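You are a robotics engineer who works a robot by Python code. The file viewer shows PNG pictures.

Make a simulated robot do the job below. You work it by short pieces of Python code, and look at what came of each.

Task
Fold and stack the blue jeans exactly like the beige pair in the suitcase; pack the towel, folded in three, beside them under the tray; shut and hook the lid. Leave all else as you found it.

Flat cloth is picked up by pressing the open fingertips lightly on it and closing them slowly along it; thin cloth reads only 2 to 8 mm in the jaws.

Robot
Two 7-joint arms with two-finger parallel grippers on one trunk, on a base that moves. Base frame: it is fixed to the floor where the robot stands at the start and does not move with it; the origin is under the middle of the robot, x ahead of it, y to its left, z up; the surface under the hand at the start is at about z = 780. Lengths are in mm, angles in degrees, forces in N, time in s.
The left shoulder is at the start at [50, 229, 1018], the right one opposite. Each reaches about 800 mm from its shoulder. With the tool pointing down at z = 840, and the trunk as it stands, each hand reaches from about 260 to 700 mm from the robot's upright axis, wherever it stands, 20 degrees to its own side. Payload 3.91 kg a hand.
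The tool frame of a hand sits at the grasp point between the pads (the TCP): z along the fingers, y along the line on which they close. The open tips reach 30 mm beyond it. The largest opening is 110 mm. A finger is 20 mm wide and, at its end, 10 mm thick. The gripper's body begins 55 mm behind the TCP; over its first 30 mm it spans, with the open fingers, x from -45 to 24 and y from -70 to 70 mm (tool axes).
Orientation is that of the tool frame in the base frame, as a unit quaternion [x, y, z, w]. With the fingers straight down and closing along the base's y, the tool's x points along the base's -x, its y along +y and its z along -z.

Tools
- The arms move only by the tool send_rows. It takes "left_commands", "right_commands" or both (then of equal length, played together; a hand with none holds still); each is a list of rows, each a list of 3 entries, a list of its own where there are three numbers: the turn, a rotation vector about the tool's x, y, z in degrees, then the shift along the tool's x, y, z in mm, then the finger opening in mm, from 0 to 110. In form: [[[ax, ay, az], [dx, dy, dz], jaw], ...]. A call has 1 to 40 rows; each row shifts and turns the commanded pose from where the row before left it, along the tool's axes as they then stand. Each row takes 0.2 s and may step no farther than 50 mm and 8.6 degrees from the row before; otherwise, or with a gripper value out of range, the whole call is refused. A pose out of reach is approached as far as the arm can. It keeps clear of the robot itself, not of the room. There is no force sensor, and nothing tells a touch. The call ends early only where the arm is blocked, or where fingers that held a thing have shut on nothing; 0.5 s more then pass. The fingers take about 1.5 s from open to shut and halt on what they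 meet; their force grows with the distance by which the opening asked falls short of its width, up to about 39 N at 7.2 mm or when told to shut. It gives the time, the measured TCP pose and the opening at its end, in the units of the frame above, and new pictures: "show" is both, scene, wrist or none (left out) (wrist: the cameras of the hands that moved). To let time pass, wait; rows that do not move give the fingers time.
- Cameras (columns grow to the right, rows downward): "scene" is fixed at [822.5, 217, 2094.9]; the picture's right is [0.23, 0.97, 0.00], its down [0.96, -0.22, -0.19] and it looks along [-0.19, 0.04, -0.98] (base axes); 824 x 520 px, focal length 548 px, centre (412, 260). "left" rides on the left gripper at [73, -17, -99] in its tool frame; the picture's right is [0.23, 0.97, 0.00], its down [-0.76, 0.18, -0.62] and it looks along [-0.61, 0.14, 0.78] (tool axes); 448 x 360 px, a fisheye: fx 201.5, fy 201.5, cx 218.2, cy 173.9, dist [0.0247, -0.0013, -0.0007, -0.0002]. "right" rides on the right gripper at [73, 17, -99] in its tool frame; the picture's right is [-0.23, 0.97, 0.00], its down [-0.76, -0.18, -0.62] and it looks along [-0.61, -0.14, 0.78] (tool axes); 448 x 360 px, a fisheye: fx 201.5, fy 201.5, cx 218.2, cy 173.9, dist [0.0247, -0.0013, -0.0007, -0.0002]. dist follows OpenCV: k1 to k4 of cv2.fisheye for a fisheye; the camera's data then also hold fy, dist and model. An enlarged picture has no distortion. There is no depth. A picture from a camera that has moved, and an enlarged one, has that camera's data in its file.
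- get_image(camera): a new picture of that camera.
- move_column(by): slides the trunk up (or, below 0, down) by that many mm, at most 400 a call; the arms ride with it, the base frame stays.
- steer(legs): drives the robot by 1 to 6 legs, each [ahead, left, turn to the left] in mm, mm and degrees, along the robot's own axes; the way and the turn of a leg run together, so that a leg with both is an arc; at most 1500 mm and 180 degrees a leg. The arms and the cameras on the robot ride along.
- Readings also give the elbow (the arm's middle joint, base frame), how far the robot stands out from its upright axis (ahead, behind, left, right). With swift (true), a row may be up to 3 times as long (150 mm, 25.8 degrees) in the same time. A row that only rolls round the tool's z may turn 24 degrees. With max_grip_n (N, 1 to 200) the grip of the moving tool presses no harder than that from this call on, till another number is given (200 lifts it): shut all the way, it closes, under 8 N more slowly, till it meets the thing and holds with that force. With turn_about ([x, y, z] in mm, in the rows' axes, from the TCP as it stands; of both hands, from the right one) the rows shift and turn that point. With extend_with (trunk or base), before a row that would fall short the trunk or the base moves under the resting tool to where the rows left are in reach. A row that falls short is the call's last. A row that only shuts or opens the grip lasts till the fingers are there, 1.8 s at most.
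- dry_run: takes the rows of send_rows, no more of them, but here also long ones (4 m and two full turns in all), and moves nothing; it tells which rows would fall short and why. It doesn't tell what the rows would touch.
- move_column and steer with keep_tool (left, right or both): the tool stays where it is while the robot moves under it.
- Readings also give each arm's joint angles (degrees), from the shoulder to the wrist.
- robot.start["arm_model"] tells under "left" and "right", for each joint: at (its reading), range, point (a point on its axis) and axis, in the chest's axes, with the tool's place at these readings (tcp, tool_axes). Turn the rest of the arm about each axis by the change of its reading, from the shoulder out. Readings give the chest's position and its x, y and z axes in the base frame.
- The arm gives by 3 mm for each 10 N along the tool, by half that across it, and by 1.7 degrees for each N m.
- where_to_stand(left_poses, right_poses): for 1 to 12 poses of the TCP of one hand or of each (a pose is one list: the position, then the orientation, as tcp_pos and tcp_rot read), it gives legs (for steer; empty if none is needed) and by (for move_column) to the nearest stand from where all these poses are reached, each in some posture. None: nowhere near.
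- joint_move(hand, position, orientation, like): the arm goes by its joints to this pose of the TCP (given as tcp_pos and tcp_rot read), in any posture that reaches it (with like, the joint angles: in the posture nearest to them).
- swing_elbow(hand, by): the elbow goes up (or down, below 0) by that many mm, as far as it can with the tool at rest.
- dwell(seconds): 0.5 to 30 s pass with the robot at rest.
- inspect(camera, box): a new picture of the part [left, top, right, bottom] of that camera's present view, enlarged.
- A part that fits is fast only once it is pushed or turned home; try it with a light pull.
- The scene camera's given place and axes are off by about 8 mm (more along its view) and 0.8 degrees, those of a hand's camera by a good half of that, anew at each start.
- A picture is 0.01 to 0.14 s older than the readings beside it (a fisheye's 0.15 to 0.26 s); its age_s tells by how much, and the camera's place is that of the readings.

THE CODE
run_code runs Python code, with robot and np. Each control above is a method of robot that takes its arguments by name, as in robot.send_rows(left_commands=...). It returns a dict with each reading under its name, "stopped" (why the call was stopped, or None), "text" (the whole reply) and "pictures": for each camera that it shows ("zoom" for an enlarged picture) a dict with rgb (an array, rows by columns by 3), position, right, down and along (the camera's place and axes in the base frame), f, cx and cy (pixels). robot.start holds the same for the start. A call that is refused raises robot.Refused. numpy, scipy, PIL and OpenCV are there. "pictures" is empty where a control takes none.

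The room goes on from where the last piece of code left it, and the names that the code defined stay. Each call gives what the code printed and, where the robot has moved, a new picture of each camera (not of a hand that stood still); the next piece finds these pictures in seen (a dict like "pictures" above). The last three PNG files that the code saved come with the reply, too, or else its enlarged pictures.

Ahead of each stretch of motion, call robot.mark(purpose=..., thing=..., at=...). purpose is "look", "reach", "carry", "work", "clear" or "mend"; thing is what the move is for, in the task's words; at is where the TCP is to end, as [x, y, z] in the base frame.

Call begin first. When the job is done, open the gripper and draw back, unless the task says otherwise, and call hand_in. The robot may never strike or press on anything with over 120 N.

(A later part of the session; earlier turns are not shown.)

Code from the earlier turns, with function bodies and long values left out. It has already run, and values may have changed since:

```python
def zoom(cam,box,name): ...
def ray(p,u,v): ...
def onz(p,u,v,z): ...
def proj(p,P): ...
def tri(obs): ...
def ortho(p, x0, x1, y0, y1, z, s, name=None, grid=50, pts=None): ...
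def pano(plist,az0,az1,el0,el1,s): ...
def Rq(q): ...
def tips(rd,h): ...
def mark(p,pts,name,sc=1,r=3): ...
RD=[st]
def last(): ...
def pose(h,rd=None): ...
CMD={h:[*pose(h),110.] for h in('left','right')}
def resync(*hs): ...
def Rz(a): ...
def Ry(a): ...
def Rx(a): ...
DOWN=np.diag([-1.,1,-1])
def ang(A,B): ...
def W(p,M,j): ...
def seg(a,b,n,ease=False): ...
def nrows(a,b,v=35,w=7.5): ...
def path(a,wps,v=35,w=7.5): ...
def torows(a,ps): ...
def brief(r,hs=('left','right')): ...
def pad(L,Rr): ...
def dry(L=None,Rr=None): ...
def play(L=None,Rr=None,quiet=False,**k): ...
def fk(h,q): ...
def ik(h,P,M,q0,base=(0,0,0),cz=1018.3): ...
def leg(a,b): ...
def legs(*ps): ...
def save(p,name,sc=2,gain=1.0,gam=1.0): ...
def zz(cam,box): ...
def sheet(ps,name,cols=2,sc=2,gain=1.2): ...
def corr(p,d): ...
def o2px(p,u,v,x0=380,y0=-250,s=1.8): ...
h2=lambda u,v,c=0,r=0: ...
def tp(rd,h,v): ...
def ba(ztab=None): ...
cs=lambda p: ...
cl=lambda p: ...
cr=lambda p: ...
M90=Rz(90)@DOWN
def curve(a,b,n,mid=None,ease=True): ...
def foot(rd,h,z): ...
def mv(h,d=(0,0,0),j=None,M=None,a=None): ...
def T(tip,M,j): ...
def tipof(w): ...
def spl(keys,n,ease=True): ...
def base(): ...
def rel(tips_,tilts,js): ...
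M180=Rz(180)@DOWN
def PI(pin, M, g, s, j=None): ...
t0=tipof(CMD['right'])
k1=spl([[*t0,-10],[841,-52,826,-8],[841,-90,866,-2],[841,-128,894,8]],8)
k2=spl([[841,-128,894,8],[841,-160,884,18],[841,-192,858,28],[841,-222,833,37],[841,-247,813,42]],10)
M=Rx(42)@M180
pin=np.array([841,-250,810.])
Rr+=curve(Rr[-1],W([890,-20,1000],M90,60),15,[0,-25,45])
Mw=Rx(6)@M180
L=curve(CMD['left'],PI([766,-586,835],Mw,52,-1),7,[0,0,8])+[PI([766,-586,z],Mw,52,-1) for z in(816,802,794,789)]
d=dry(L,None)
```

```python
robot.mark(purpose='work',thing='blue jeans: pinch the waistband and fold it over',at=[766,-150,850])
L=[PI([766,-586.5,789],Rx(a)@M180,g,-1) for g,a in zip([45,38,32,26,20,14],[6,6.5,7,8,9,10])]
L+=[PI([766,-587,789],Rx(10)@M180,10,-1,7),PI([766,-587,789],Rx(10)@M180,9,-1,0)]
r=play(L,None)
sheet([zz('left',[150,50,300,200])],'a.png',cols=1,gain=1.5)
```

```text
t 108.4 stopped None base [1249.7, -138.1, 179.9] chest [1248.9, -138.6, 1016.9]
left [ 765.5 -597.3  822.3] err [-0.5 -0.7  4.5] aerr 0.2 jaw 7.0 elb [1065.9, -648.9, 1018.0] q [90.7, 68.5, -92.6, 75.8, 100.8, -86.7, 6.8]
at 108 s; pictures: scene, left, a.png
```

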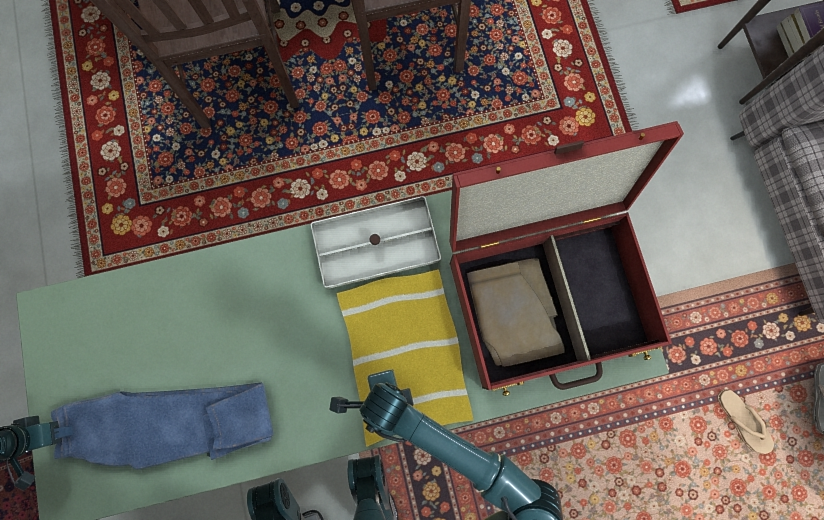

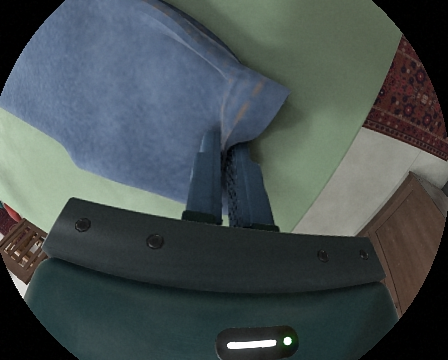

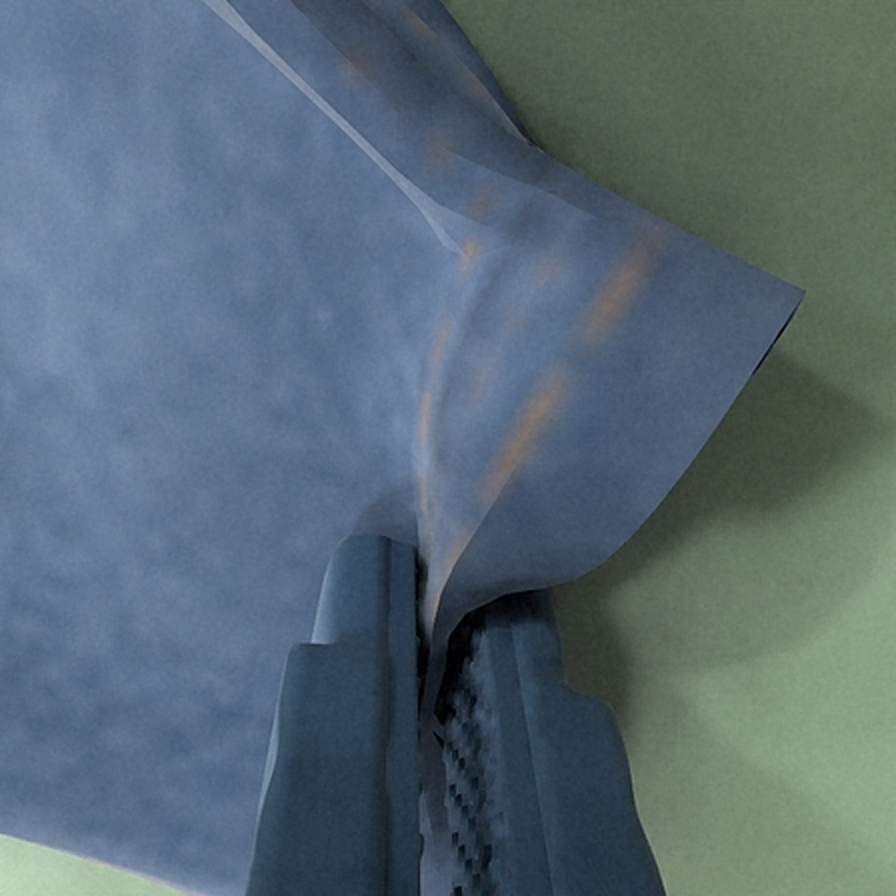

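```python
t0=tipof(CMD['left']);print(t0)
k1=spl([[*t0,10],[766,-530,858,8],[766,-462,928,3],[766,-390,994,-5]],11)
L=[T(k[:3],Rx(k[3])@M180,0) for k in k1]
k2=spl([[766,-390,994,-5],[766,-335,972,-12],[766,-275,915,-22],[766,-218,864,-32],[766,-172,830,-40]],13)
L2=[T(k[:3],Rx(k[3])@M180,0) for k in k2]
d=dry(L+L2+[T([766,-125,865],Rx(-35)@M180,0)],None)
r=play(L,None)
zj2=zz('scene',[20,280,350,490])
ortho(cs(zj2),620,950,-700,60,800,2.1,'a.png',grid=50)
sheet([zz('left',[130,30,310,210])],'b.png',cols=1,gain=1.5)
```

```text
[ 766.         -591.43163489  788.2185832 ]
every row is in reach
t 111.2 stopped None base [1249.7, -138.1, 179.9] chest [1248.0, -139.0, 1018.4]
left [ 765.8 -387.3 1024.1] err [-0.2  0.1  0.2] aerr 0.2 jaw 6.7 elb [984.1, -562.0, 1133.0] q [118.7, 42.2, -96.6, 85.7, 106.8, -107.7, 44.0]
at 112 s; pictures: scene, left, a.png, b.png
```

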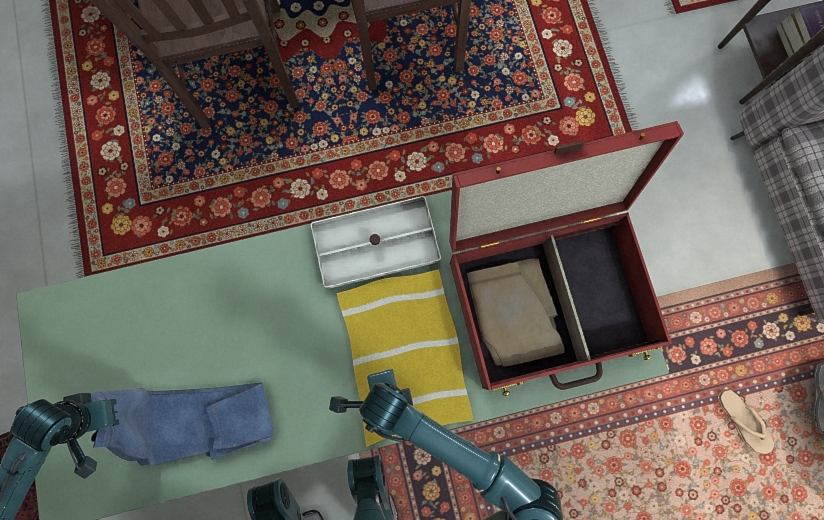

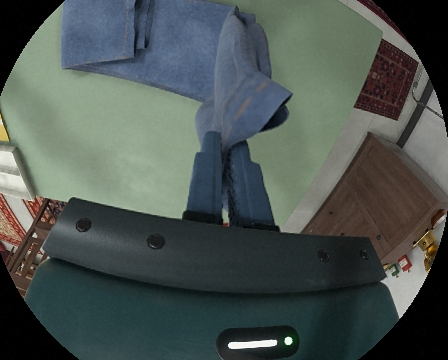

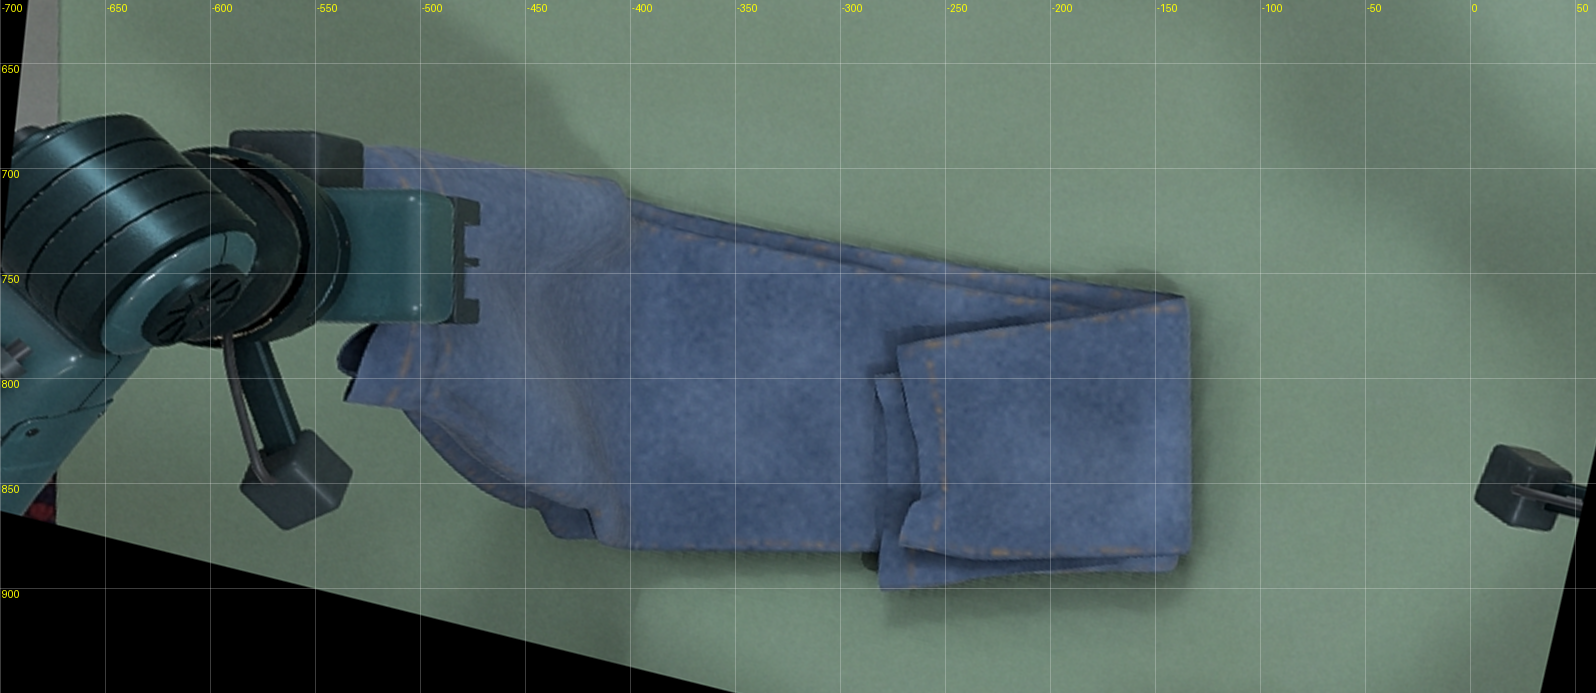

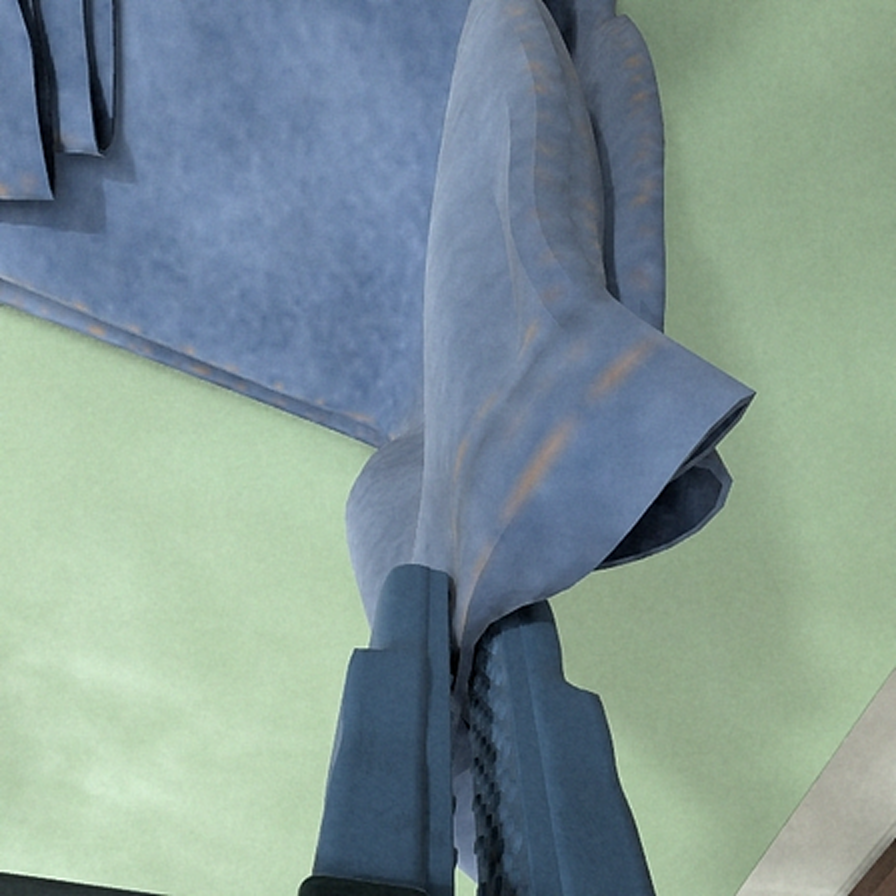

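```python
r=play(L2,None)
zj3=zz('scene',[110,340,310,480])
ortho(cs(zj3),660,940,-440,-40,815,3.5,'a.png',grid=20)
sheet([zz('left',[130,30,310,210])],'b.png',cols=1,gain=1.5)
```

```text
t 114.8 stopped None base [1249.7, -138.1, 179.9] chest [1248.3, -139.2, 1017.3]
left [ 765.9 -152.6  853.4] err [-0.1  0.1  0.4] aerr 0.5 jaw 7.0 elb [907.0, -283.0, 1084.0] q [104.7, -12.6, -118.0, 60.3, 102.3, -107.7, 64.2]
at 115 s; pictures: scene, left, a.png, b.png
```

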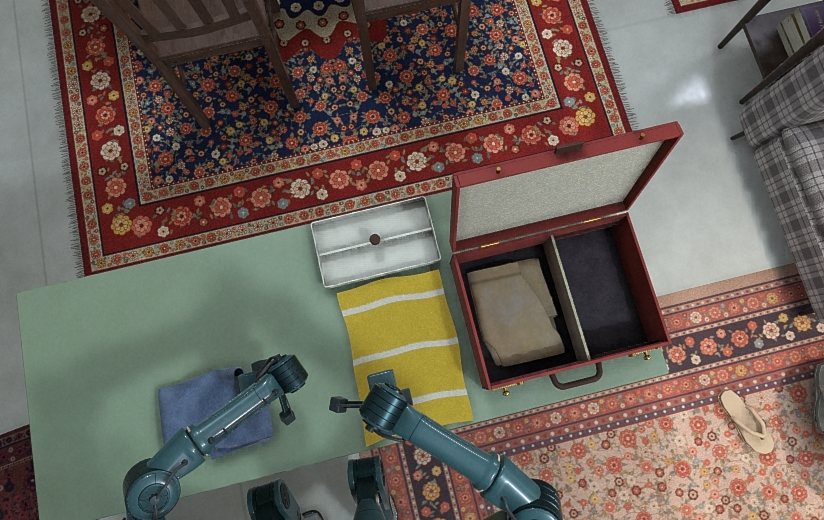

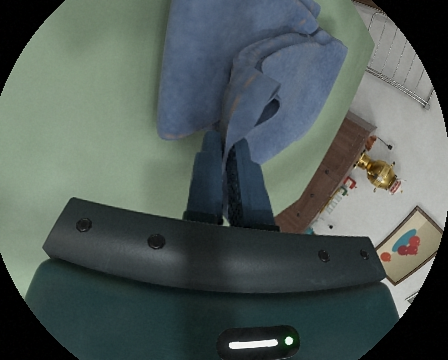

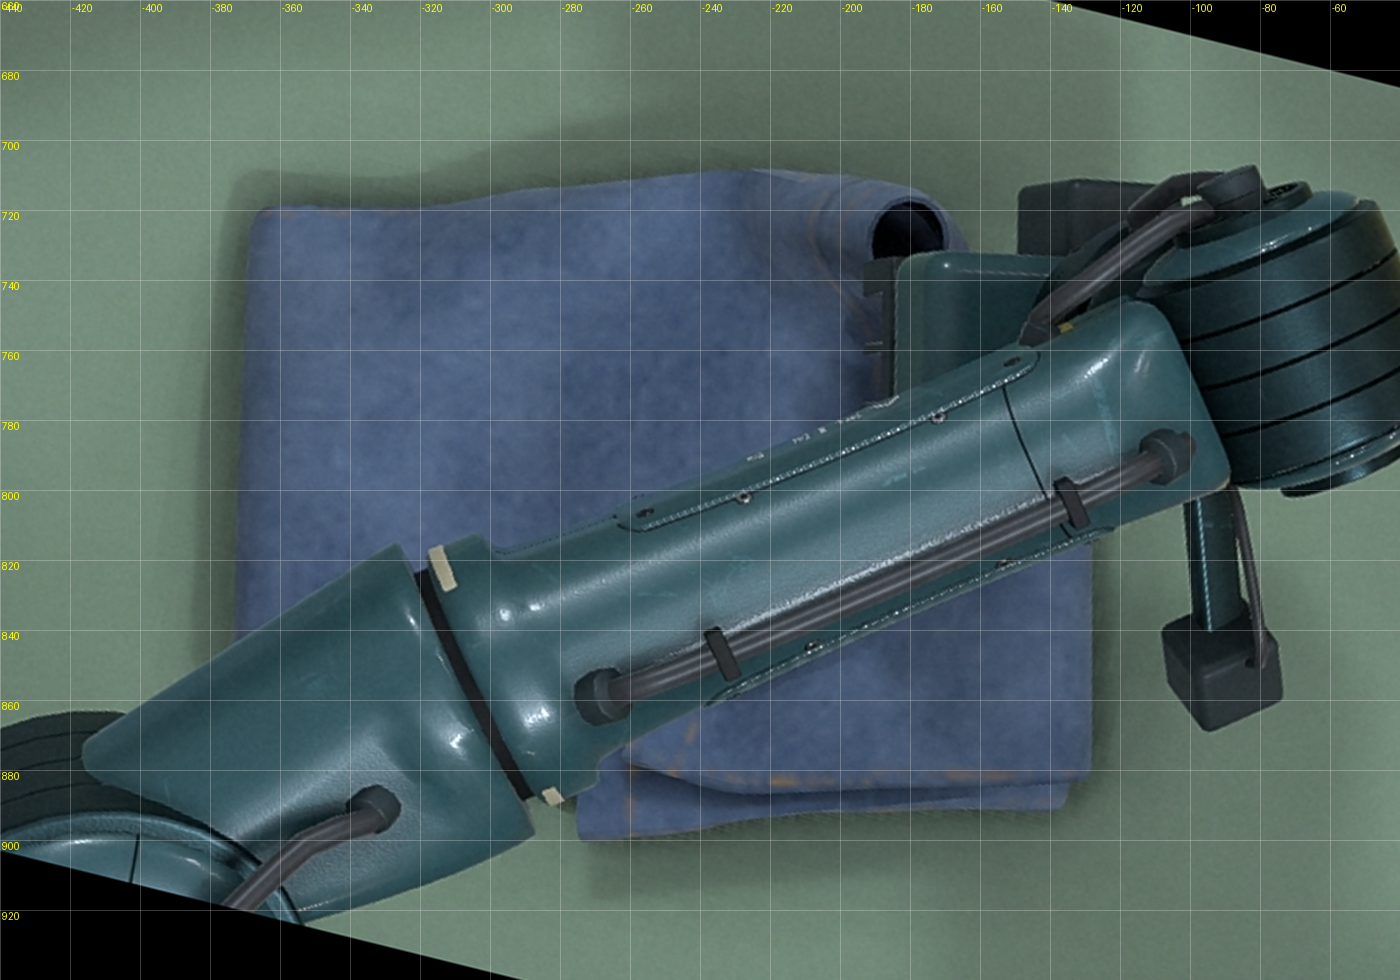

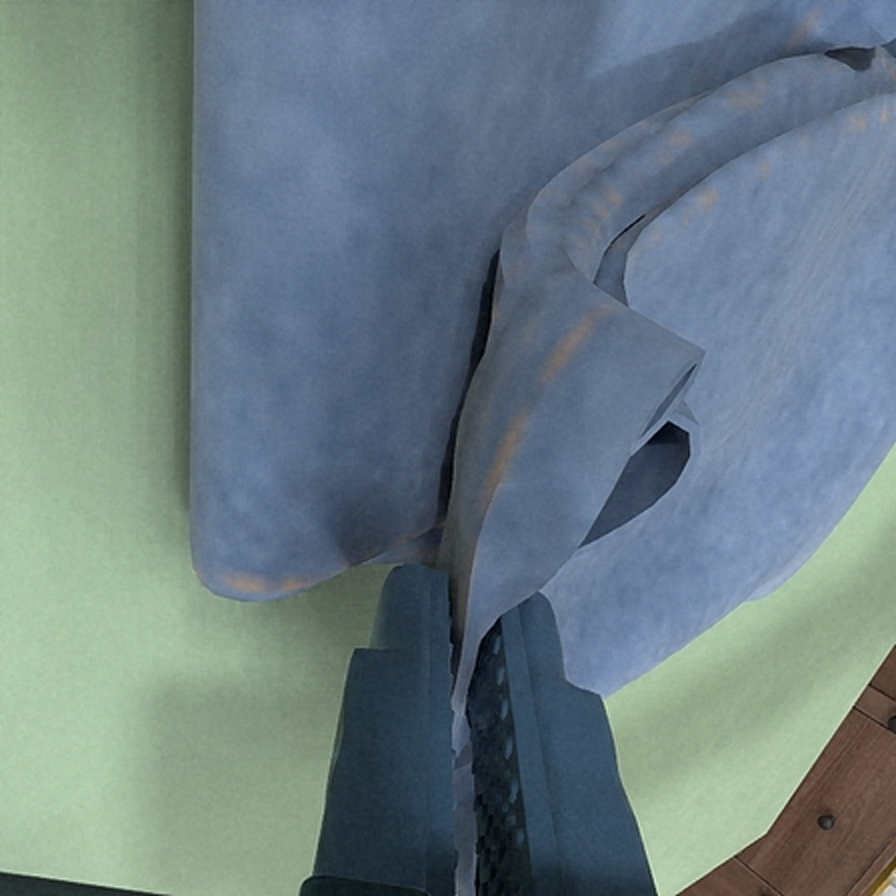

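```python
robot.mark(purpose='clear',thing='blue jeans, waistband',at=[850,-450,1000])
M=Rx(-40)@M180
pin=np.array([766,-167,822.])
L=[PI(pin,M,7,-1,0),PI(pin,M,8,-1,15),PI(pin,M,18,-1,24),PI(pin+[0,10,1],M,24,-1),PI(pin+[0,26,4],Rx(-38)@M180,24,-1),PI(pin+[0,42,12],Rx(-35)@M180,26,-1),PI(pin+[0,50,35],Rx(-30)@M180,30,-1),PI(pin+[4,42,65],Rx(-24)@M180,34,-1)]
L+=curve(L[-1],W([860,-450,1000],Rz(150)@DOWN,45),12,[0,0,35])
d=dry(L,None)
if 'every row is in reach' in d['text']:
    r=play(L,None)
    zj3=zz('scene',[110,340,310,480])
    ortho(cs(zj3),660,940,-440,-40,815,3.5,'a.png',grid=20)
```

```text
every row is in reach
t 119.6 stopped None base [1249.7, -138.1, 179.9] chest [1248.2, -139.0, 1017.3]
left [ 859.9 -450.5  999.5] err [-0.1 -0.5 -0.5] aerr 0.3 jaw 45.6 elb [1071.9, -641.1, 1095.0] q [122.6, 65.2, -96.9, 108.7, 110.6, -107.0, 15.5]
at 120 s; pictures: scene, left, a.png
```

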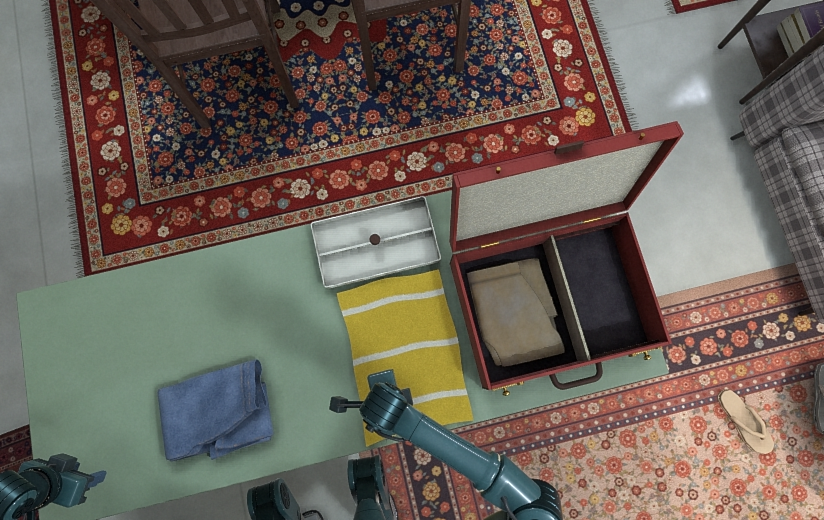

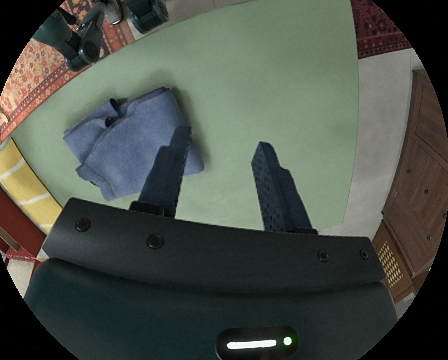

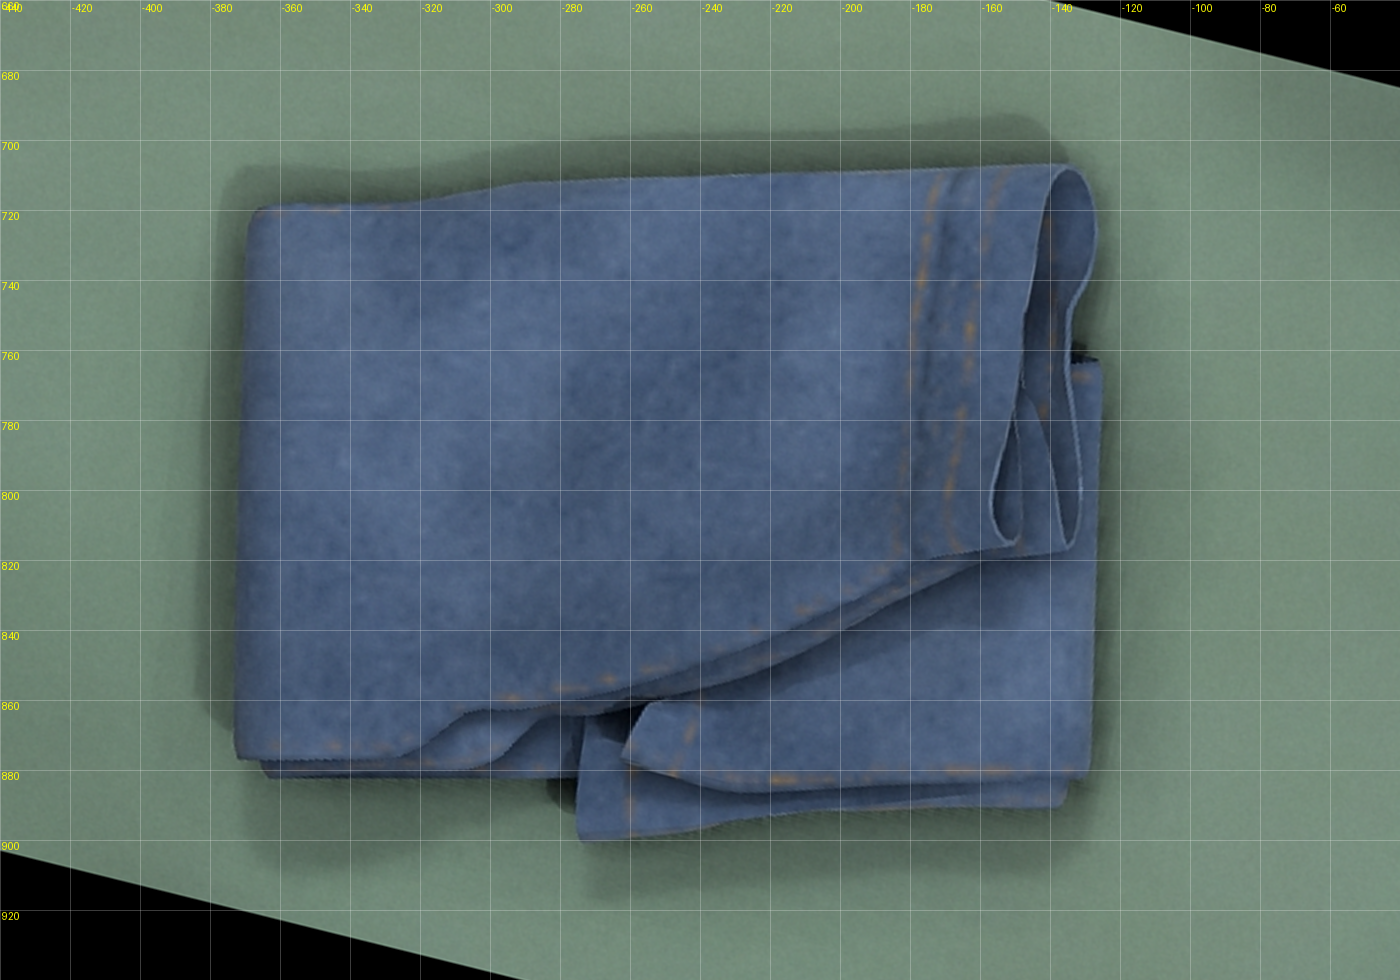

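```python
l8=zz('left',[55,75,215,210]); zj3b=zj3
robot.mark(purpose='reach',thing='folded blue jeans, waist end',at=[790,-148,824])
Mb=Rx(-12)@DOWN
Rr=curve(CMD['right'],PI([790,-194,870],Mb,82,-1),14,[0,10,25])
d=dry(None,Rr+[PI([790,-194,800],Mb,82,-1),PI([790,-194,800],Rx(-38)@DOWN,18,-1)])
if 'every row is in reach' in d['text']:
    r=play(None,Rr)
    r8=zz('right',[130,40,320,230])
    sheet([l8,r8],'a.png',gain=1.3)
    ortho(cr(seen['right']),680,920,-300,-60,815,4,'b.png',grid=20,pts=[[790,-194,0],[790,-114,0]])
```

```text
every row is in reach
t 123.0 stopped None base [1249.7, -138.1, 179.9] chest [1248.3, -139.1, 1017.7]
right [ 789.5 -147.9  890.5] err [-0.5 -0.2 -0.3] aerr 0.3 jaw 82.3 elb [942.0, 124.0, 1188.9] q [126.0, 9.2, -127.2, 90.2, -43.0, 55.4, 56.0]
at 123 s; pictures: scene, right, a.png, b.png
```

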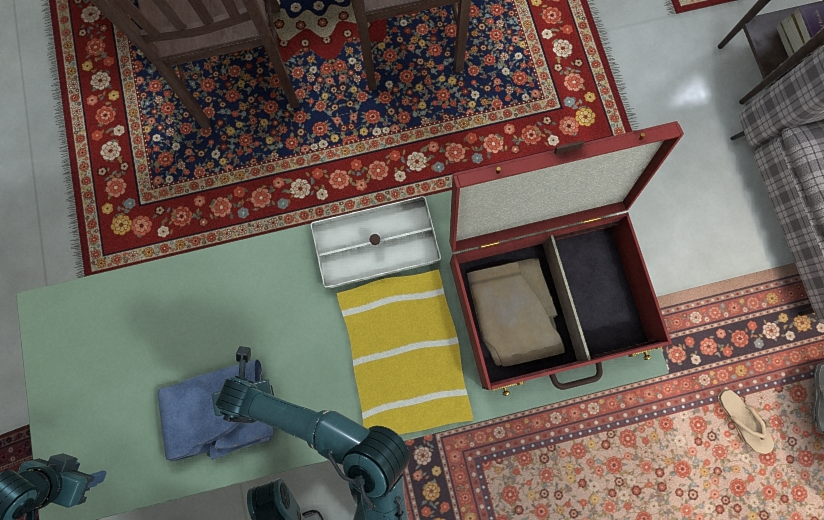

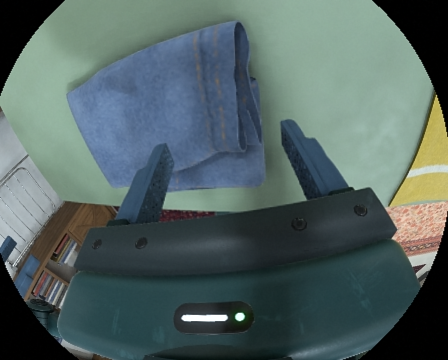

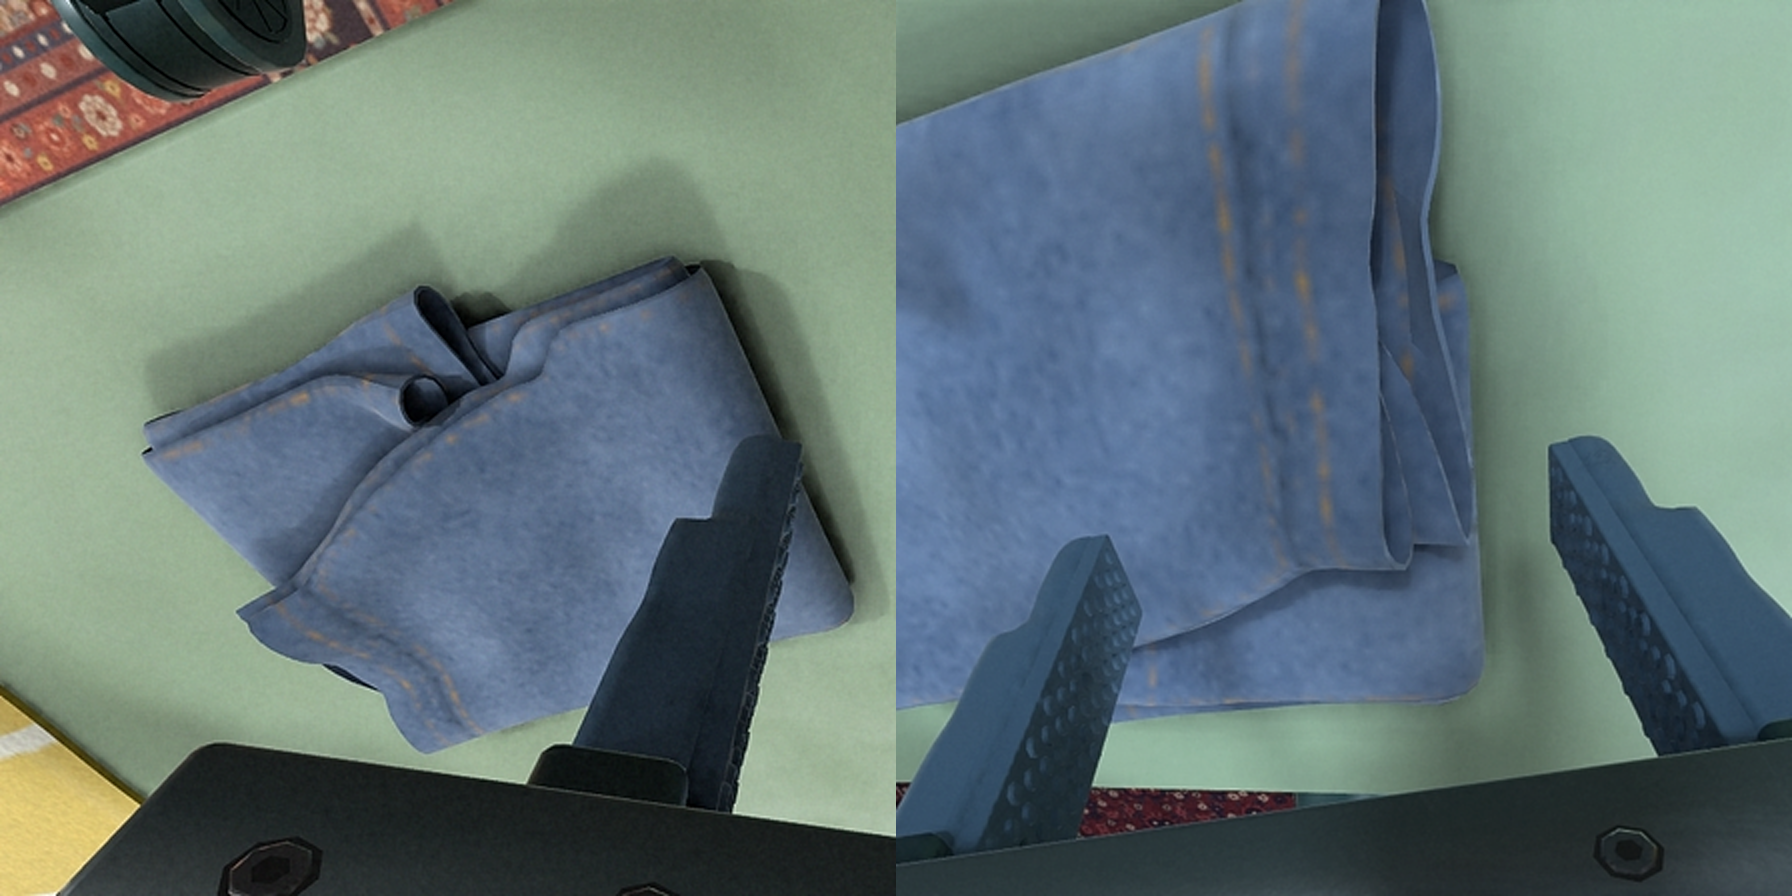

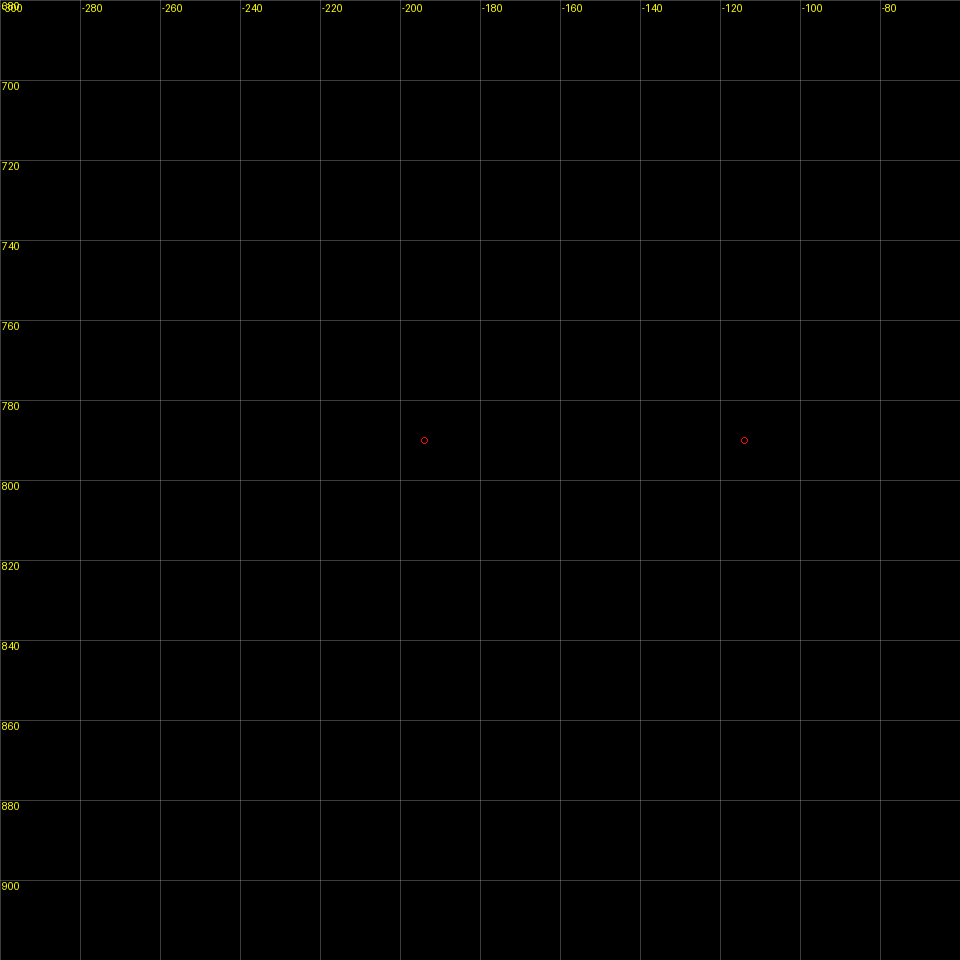

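```python
Mb=Rx(-11.5)@DOWN
Rr=[PI([789,-195,z],Mb,82,-1) for z in(848,828,814,805,800.5)]
r=play(None,Rr)
sheet([zz('right',[130,40,320,230])],'a.png',cols=1,gain=1.3)
```

```text
t 124.3 stopped None base [1249.7, -138.1, 179.9] chest [1248.5, -139.1, 1017.8]
right [ 788.7 -149.1  823.2] err [-0.3 -0.3  1.5] aerr 0.3 jaw 82.3 elb [923.0, 111.0, 1159.9] q [119.7, 6.7, -131.2, 90.6, -47.4, 47.9, 57.7]
at 124 s; pictures: scene, right, a.png
```

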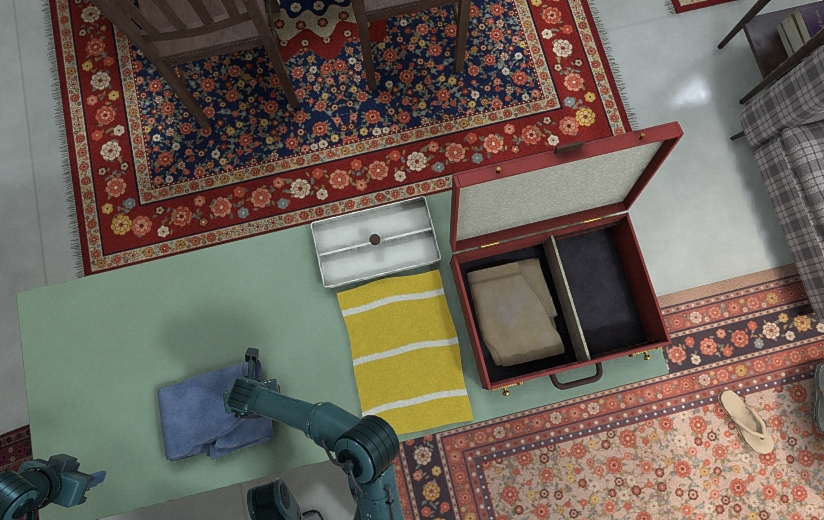

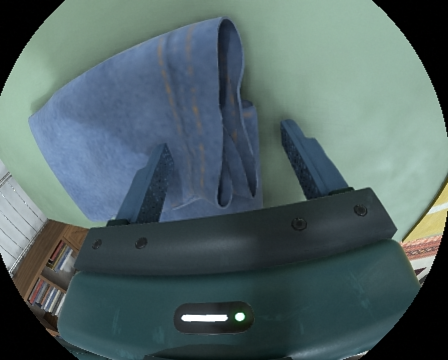

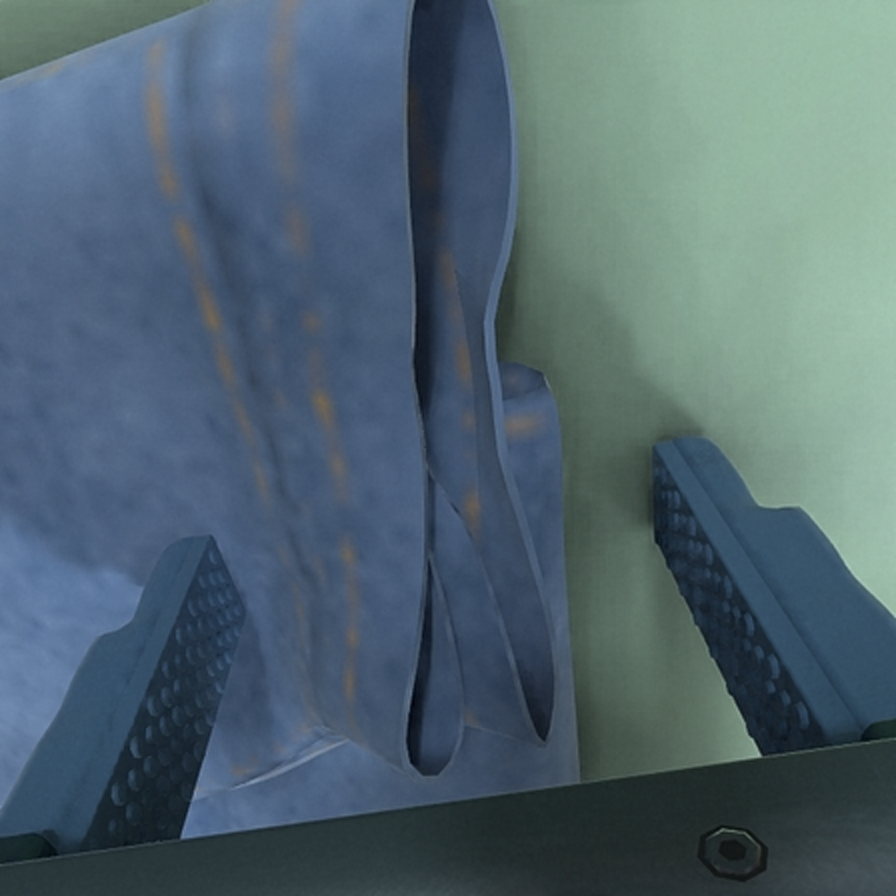

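```python
gs=[74,66,58,50,43,36,30,24]
Rr=[PI([789,-195,799.5],Rx(-np.degrees(np.arcsin(16.5/(g+7))))@DOWN,g,-1) for g in gs]
Rr+=[PI([789,-195,799.5],Rx(-34)@DOWN,20,-1,14),PI([789,-195,799.5],Rx(-34)@DOWN,19,-1,0)]
r=play(None,Rr)
sheet([zz('right',[130,40,320,230]),zz('left',[55,75,215,210])],'a.png',gain=1.3)
```

```text
t 127.4 stopped None base [1249.7, -138.1, 179.9] chest [1248.6, -139.0, 1017.7]
right [ 788.6 -169.3  821.6] err [-0.4  1.   2.5] aerr 0.4 jaw 16.6 elb [915.1, 173.9, 1113.1] q [110.7, 18.8, -124.3, 95.8, -47.0, 33.0, 49.6]
at 128 s; pictures: scene, right, a.png
```

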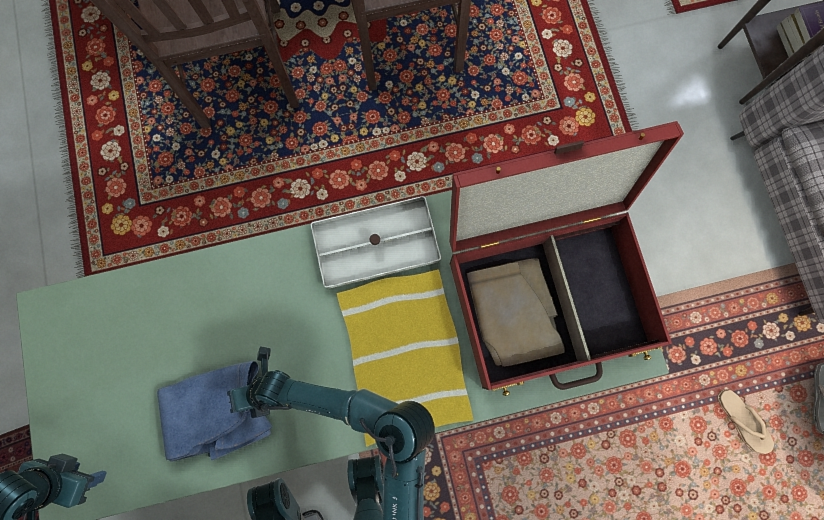

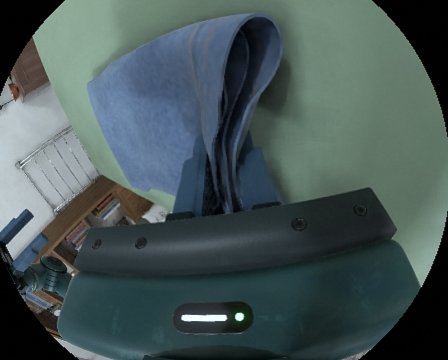

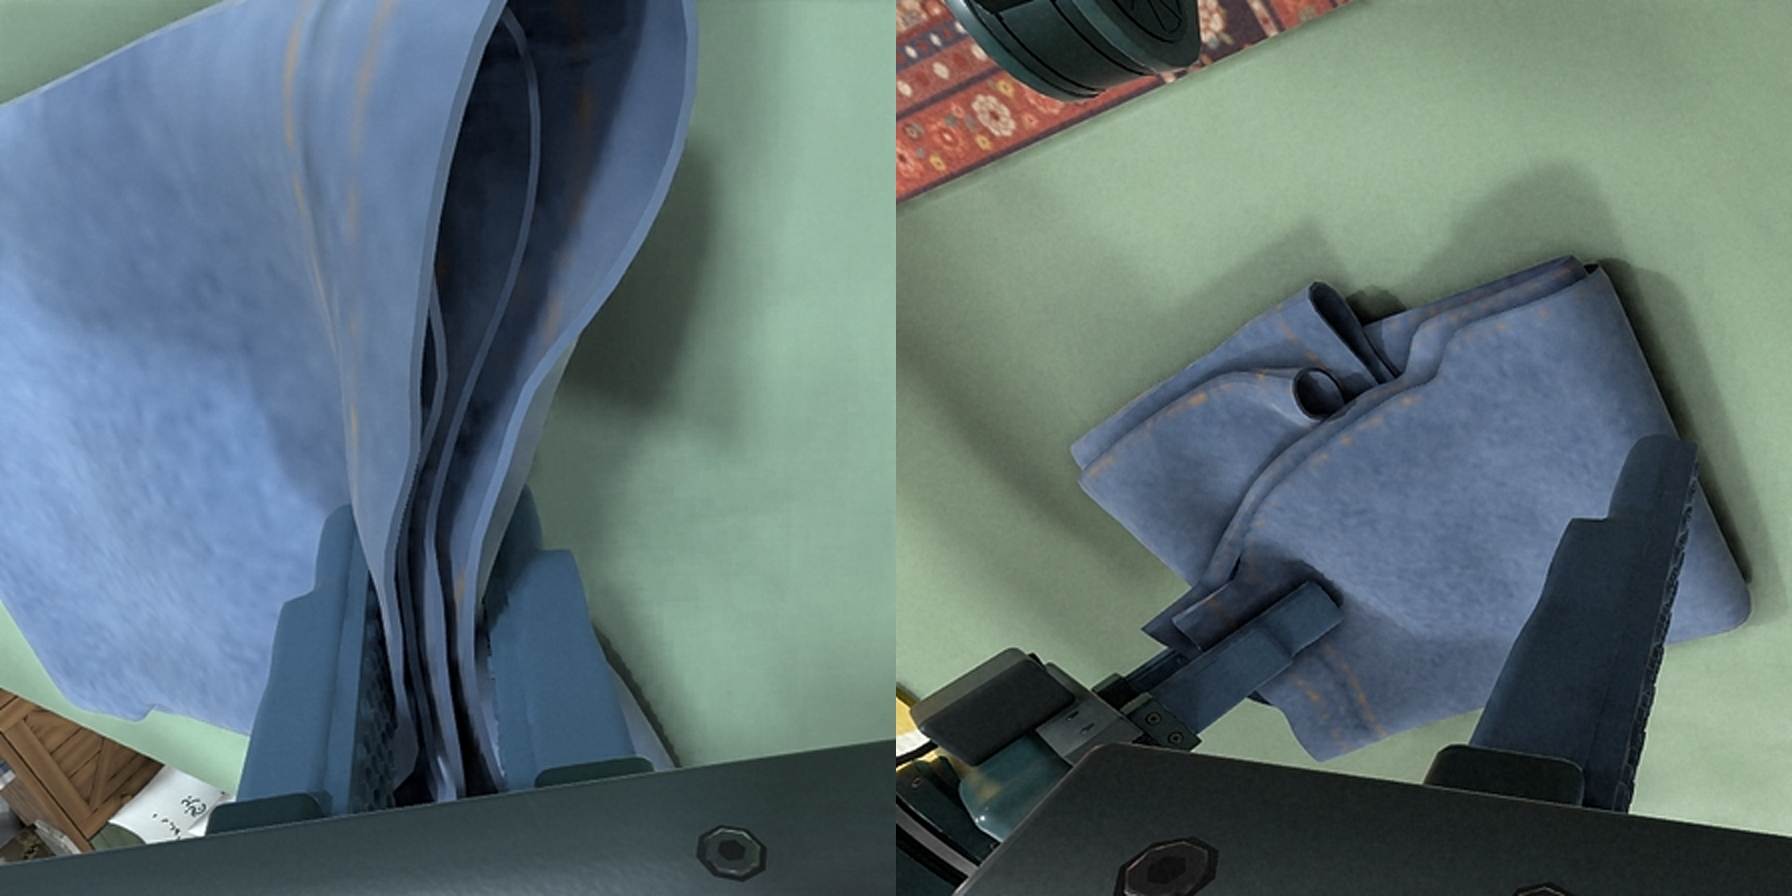

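```python
robot.mark(purpose='carry',thing='folded blue jeans, onto the beige pair in the suitcase',at=[680,470,880])
t0=tipof(CMD['right']);print(t0)
k=spl([[*t0,-34],[789,-195,835,-31],[789,-208,880,-26]],5)
Rr=[T(x[:3],Rx(x[3])@DOWN,0) for x in k]
r=play(None,Rr)
sheet([zz('right',[100,20,320,230]),zz('left',[45,70,215,215])],'a.png',gain=1.3)
zj3=zz('scene',[140,330,310,480]);save(zj3,'b.png',1.5,1.3)
```

```text
[ 789.         -187.12414306  794.18766742]
t 129.0 stopped None base [1249.7, -138.1, 179.9] chest [1248.3, -139.2, 1017.5]
right [ 789.6 -195.2  906.9] err [ 0.6 -0.4 -0.1] aerr 0.3 jaw 15.8 elb [933.0, 136.0, 1171.8] q [122.1, 11.6, -121.3, 90.1, -40.9, 47.0, 55.2]
at 129 s; pictures: scene, right, a.png, b.png
```

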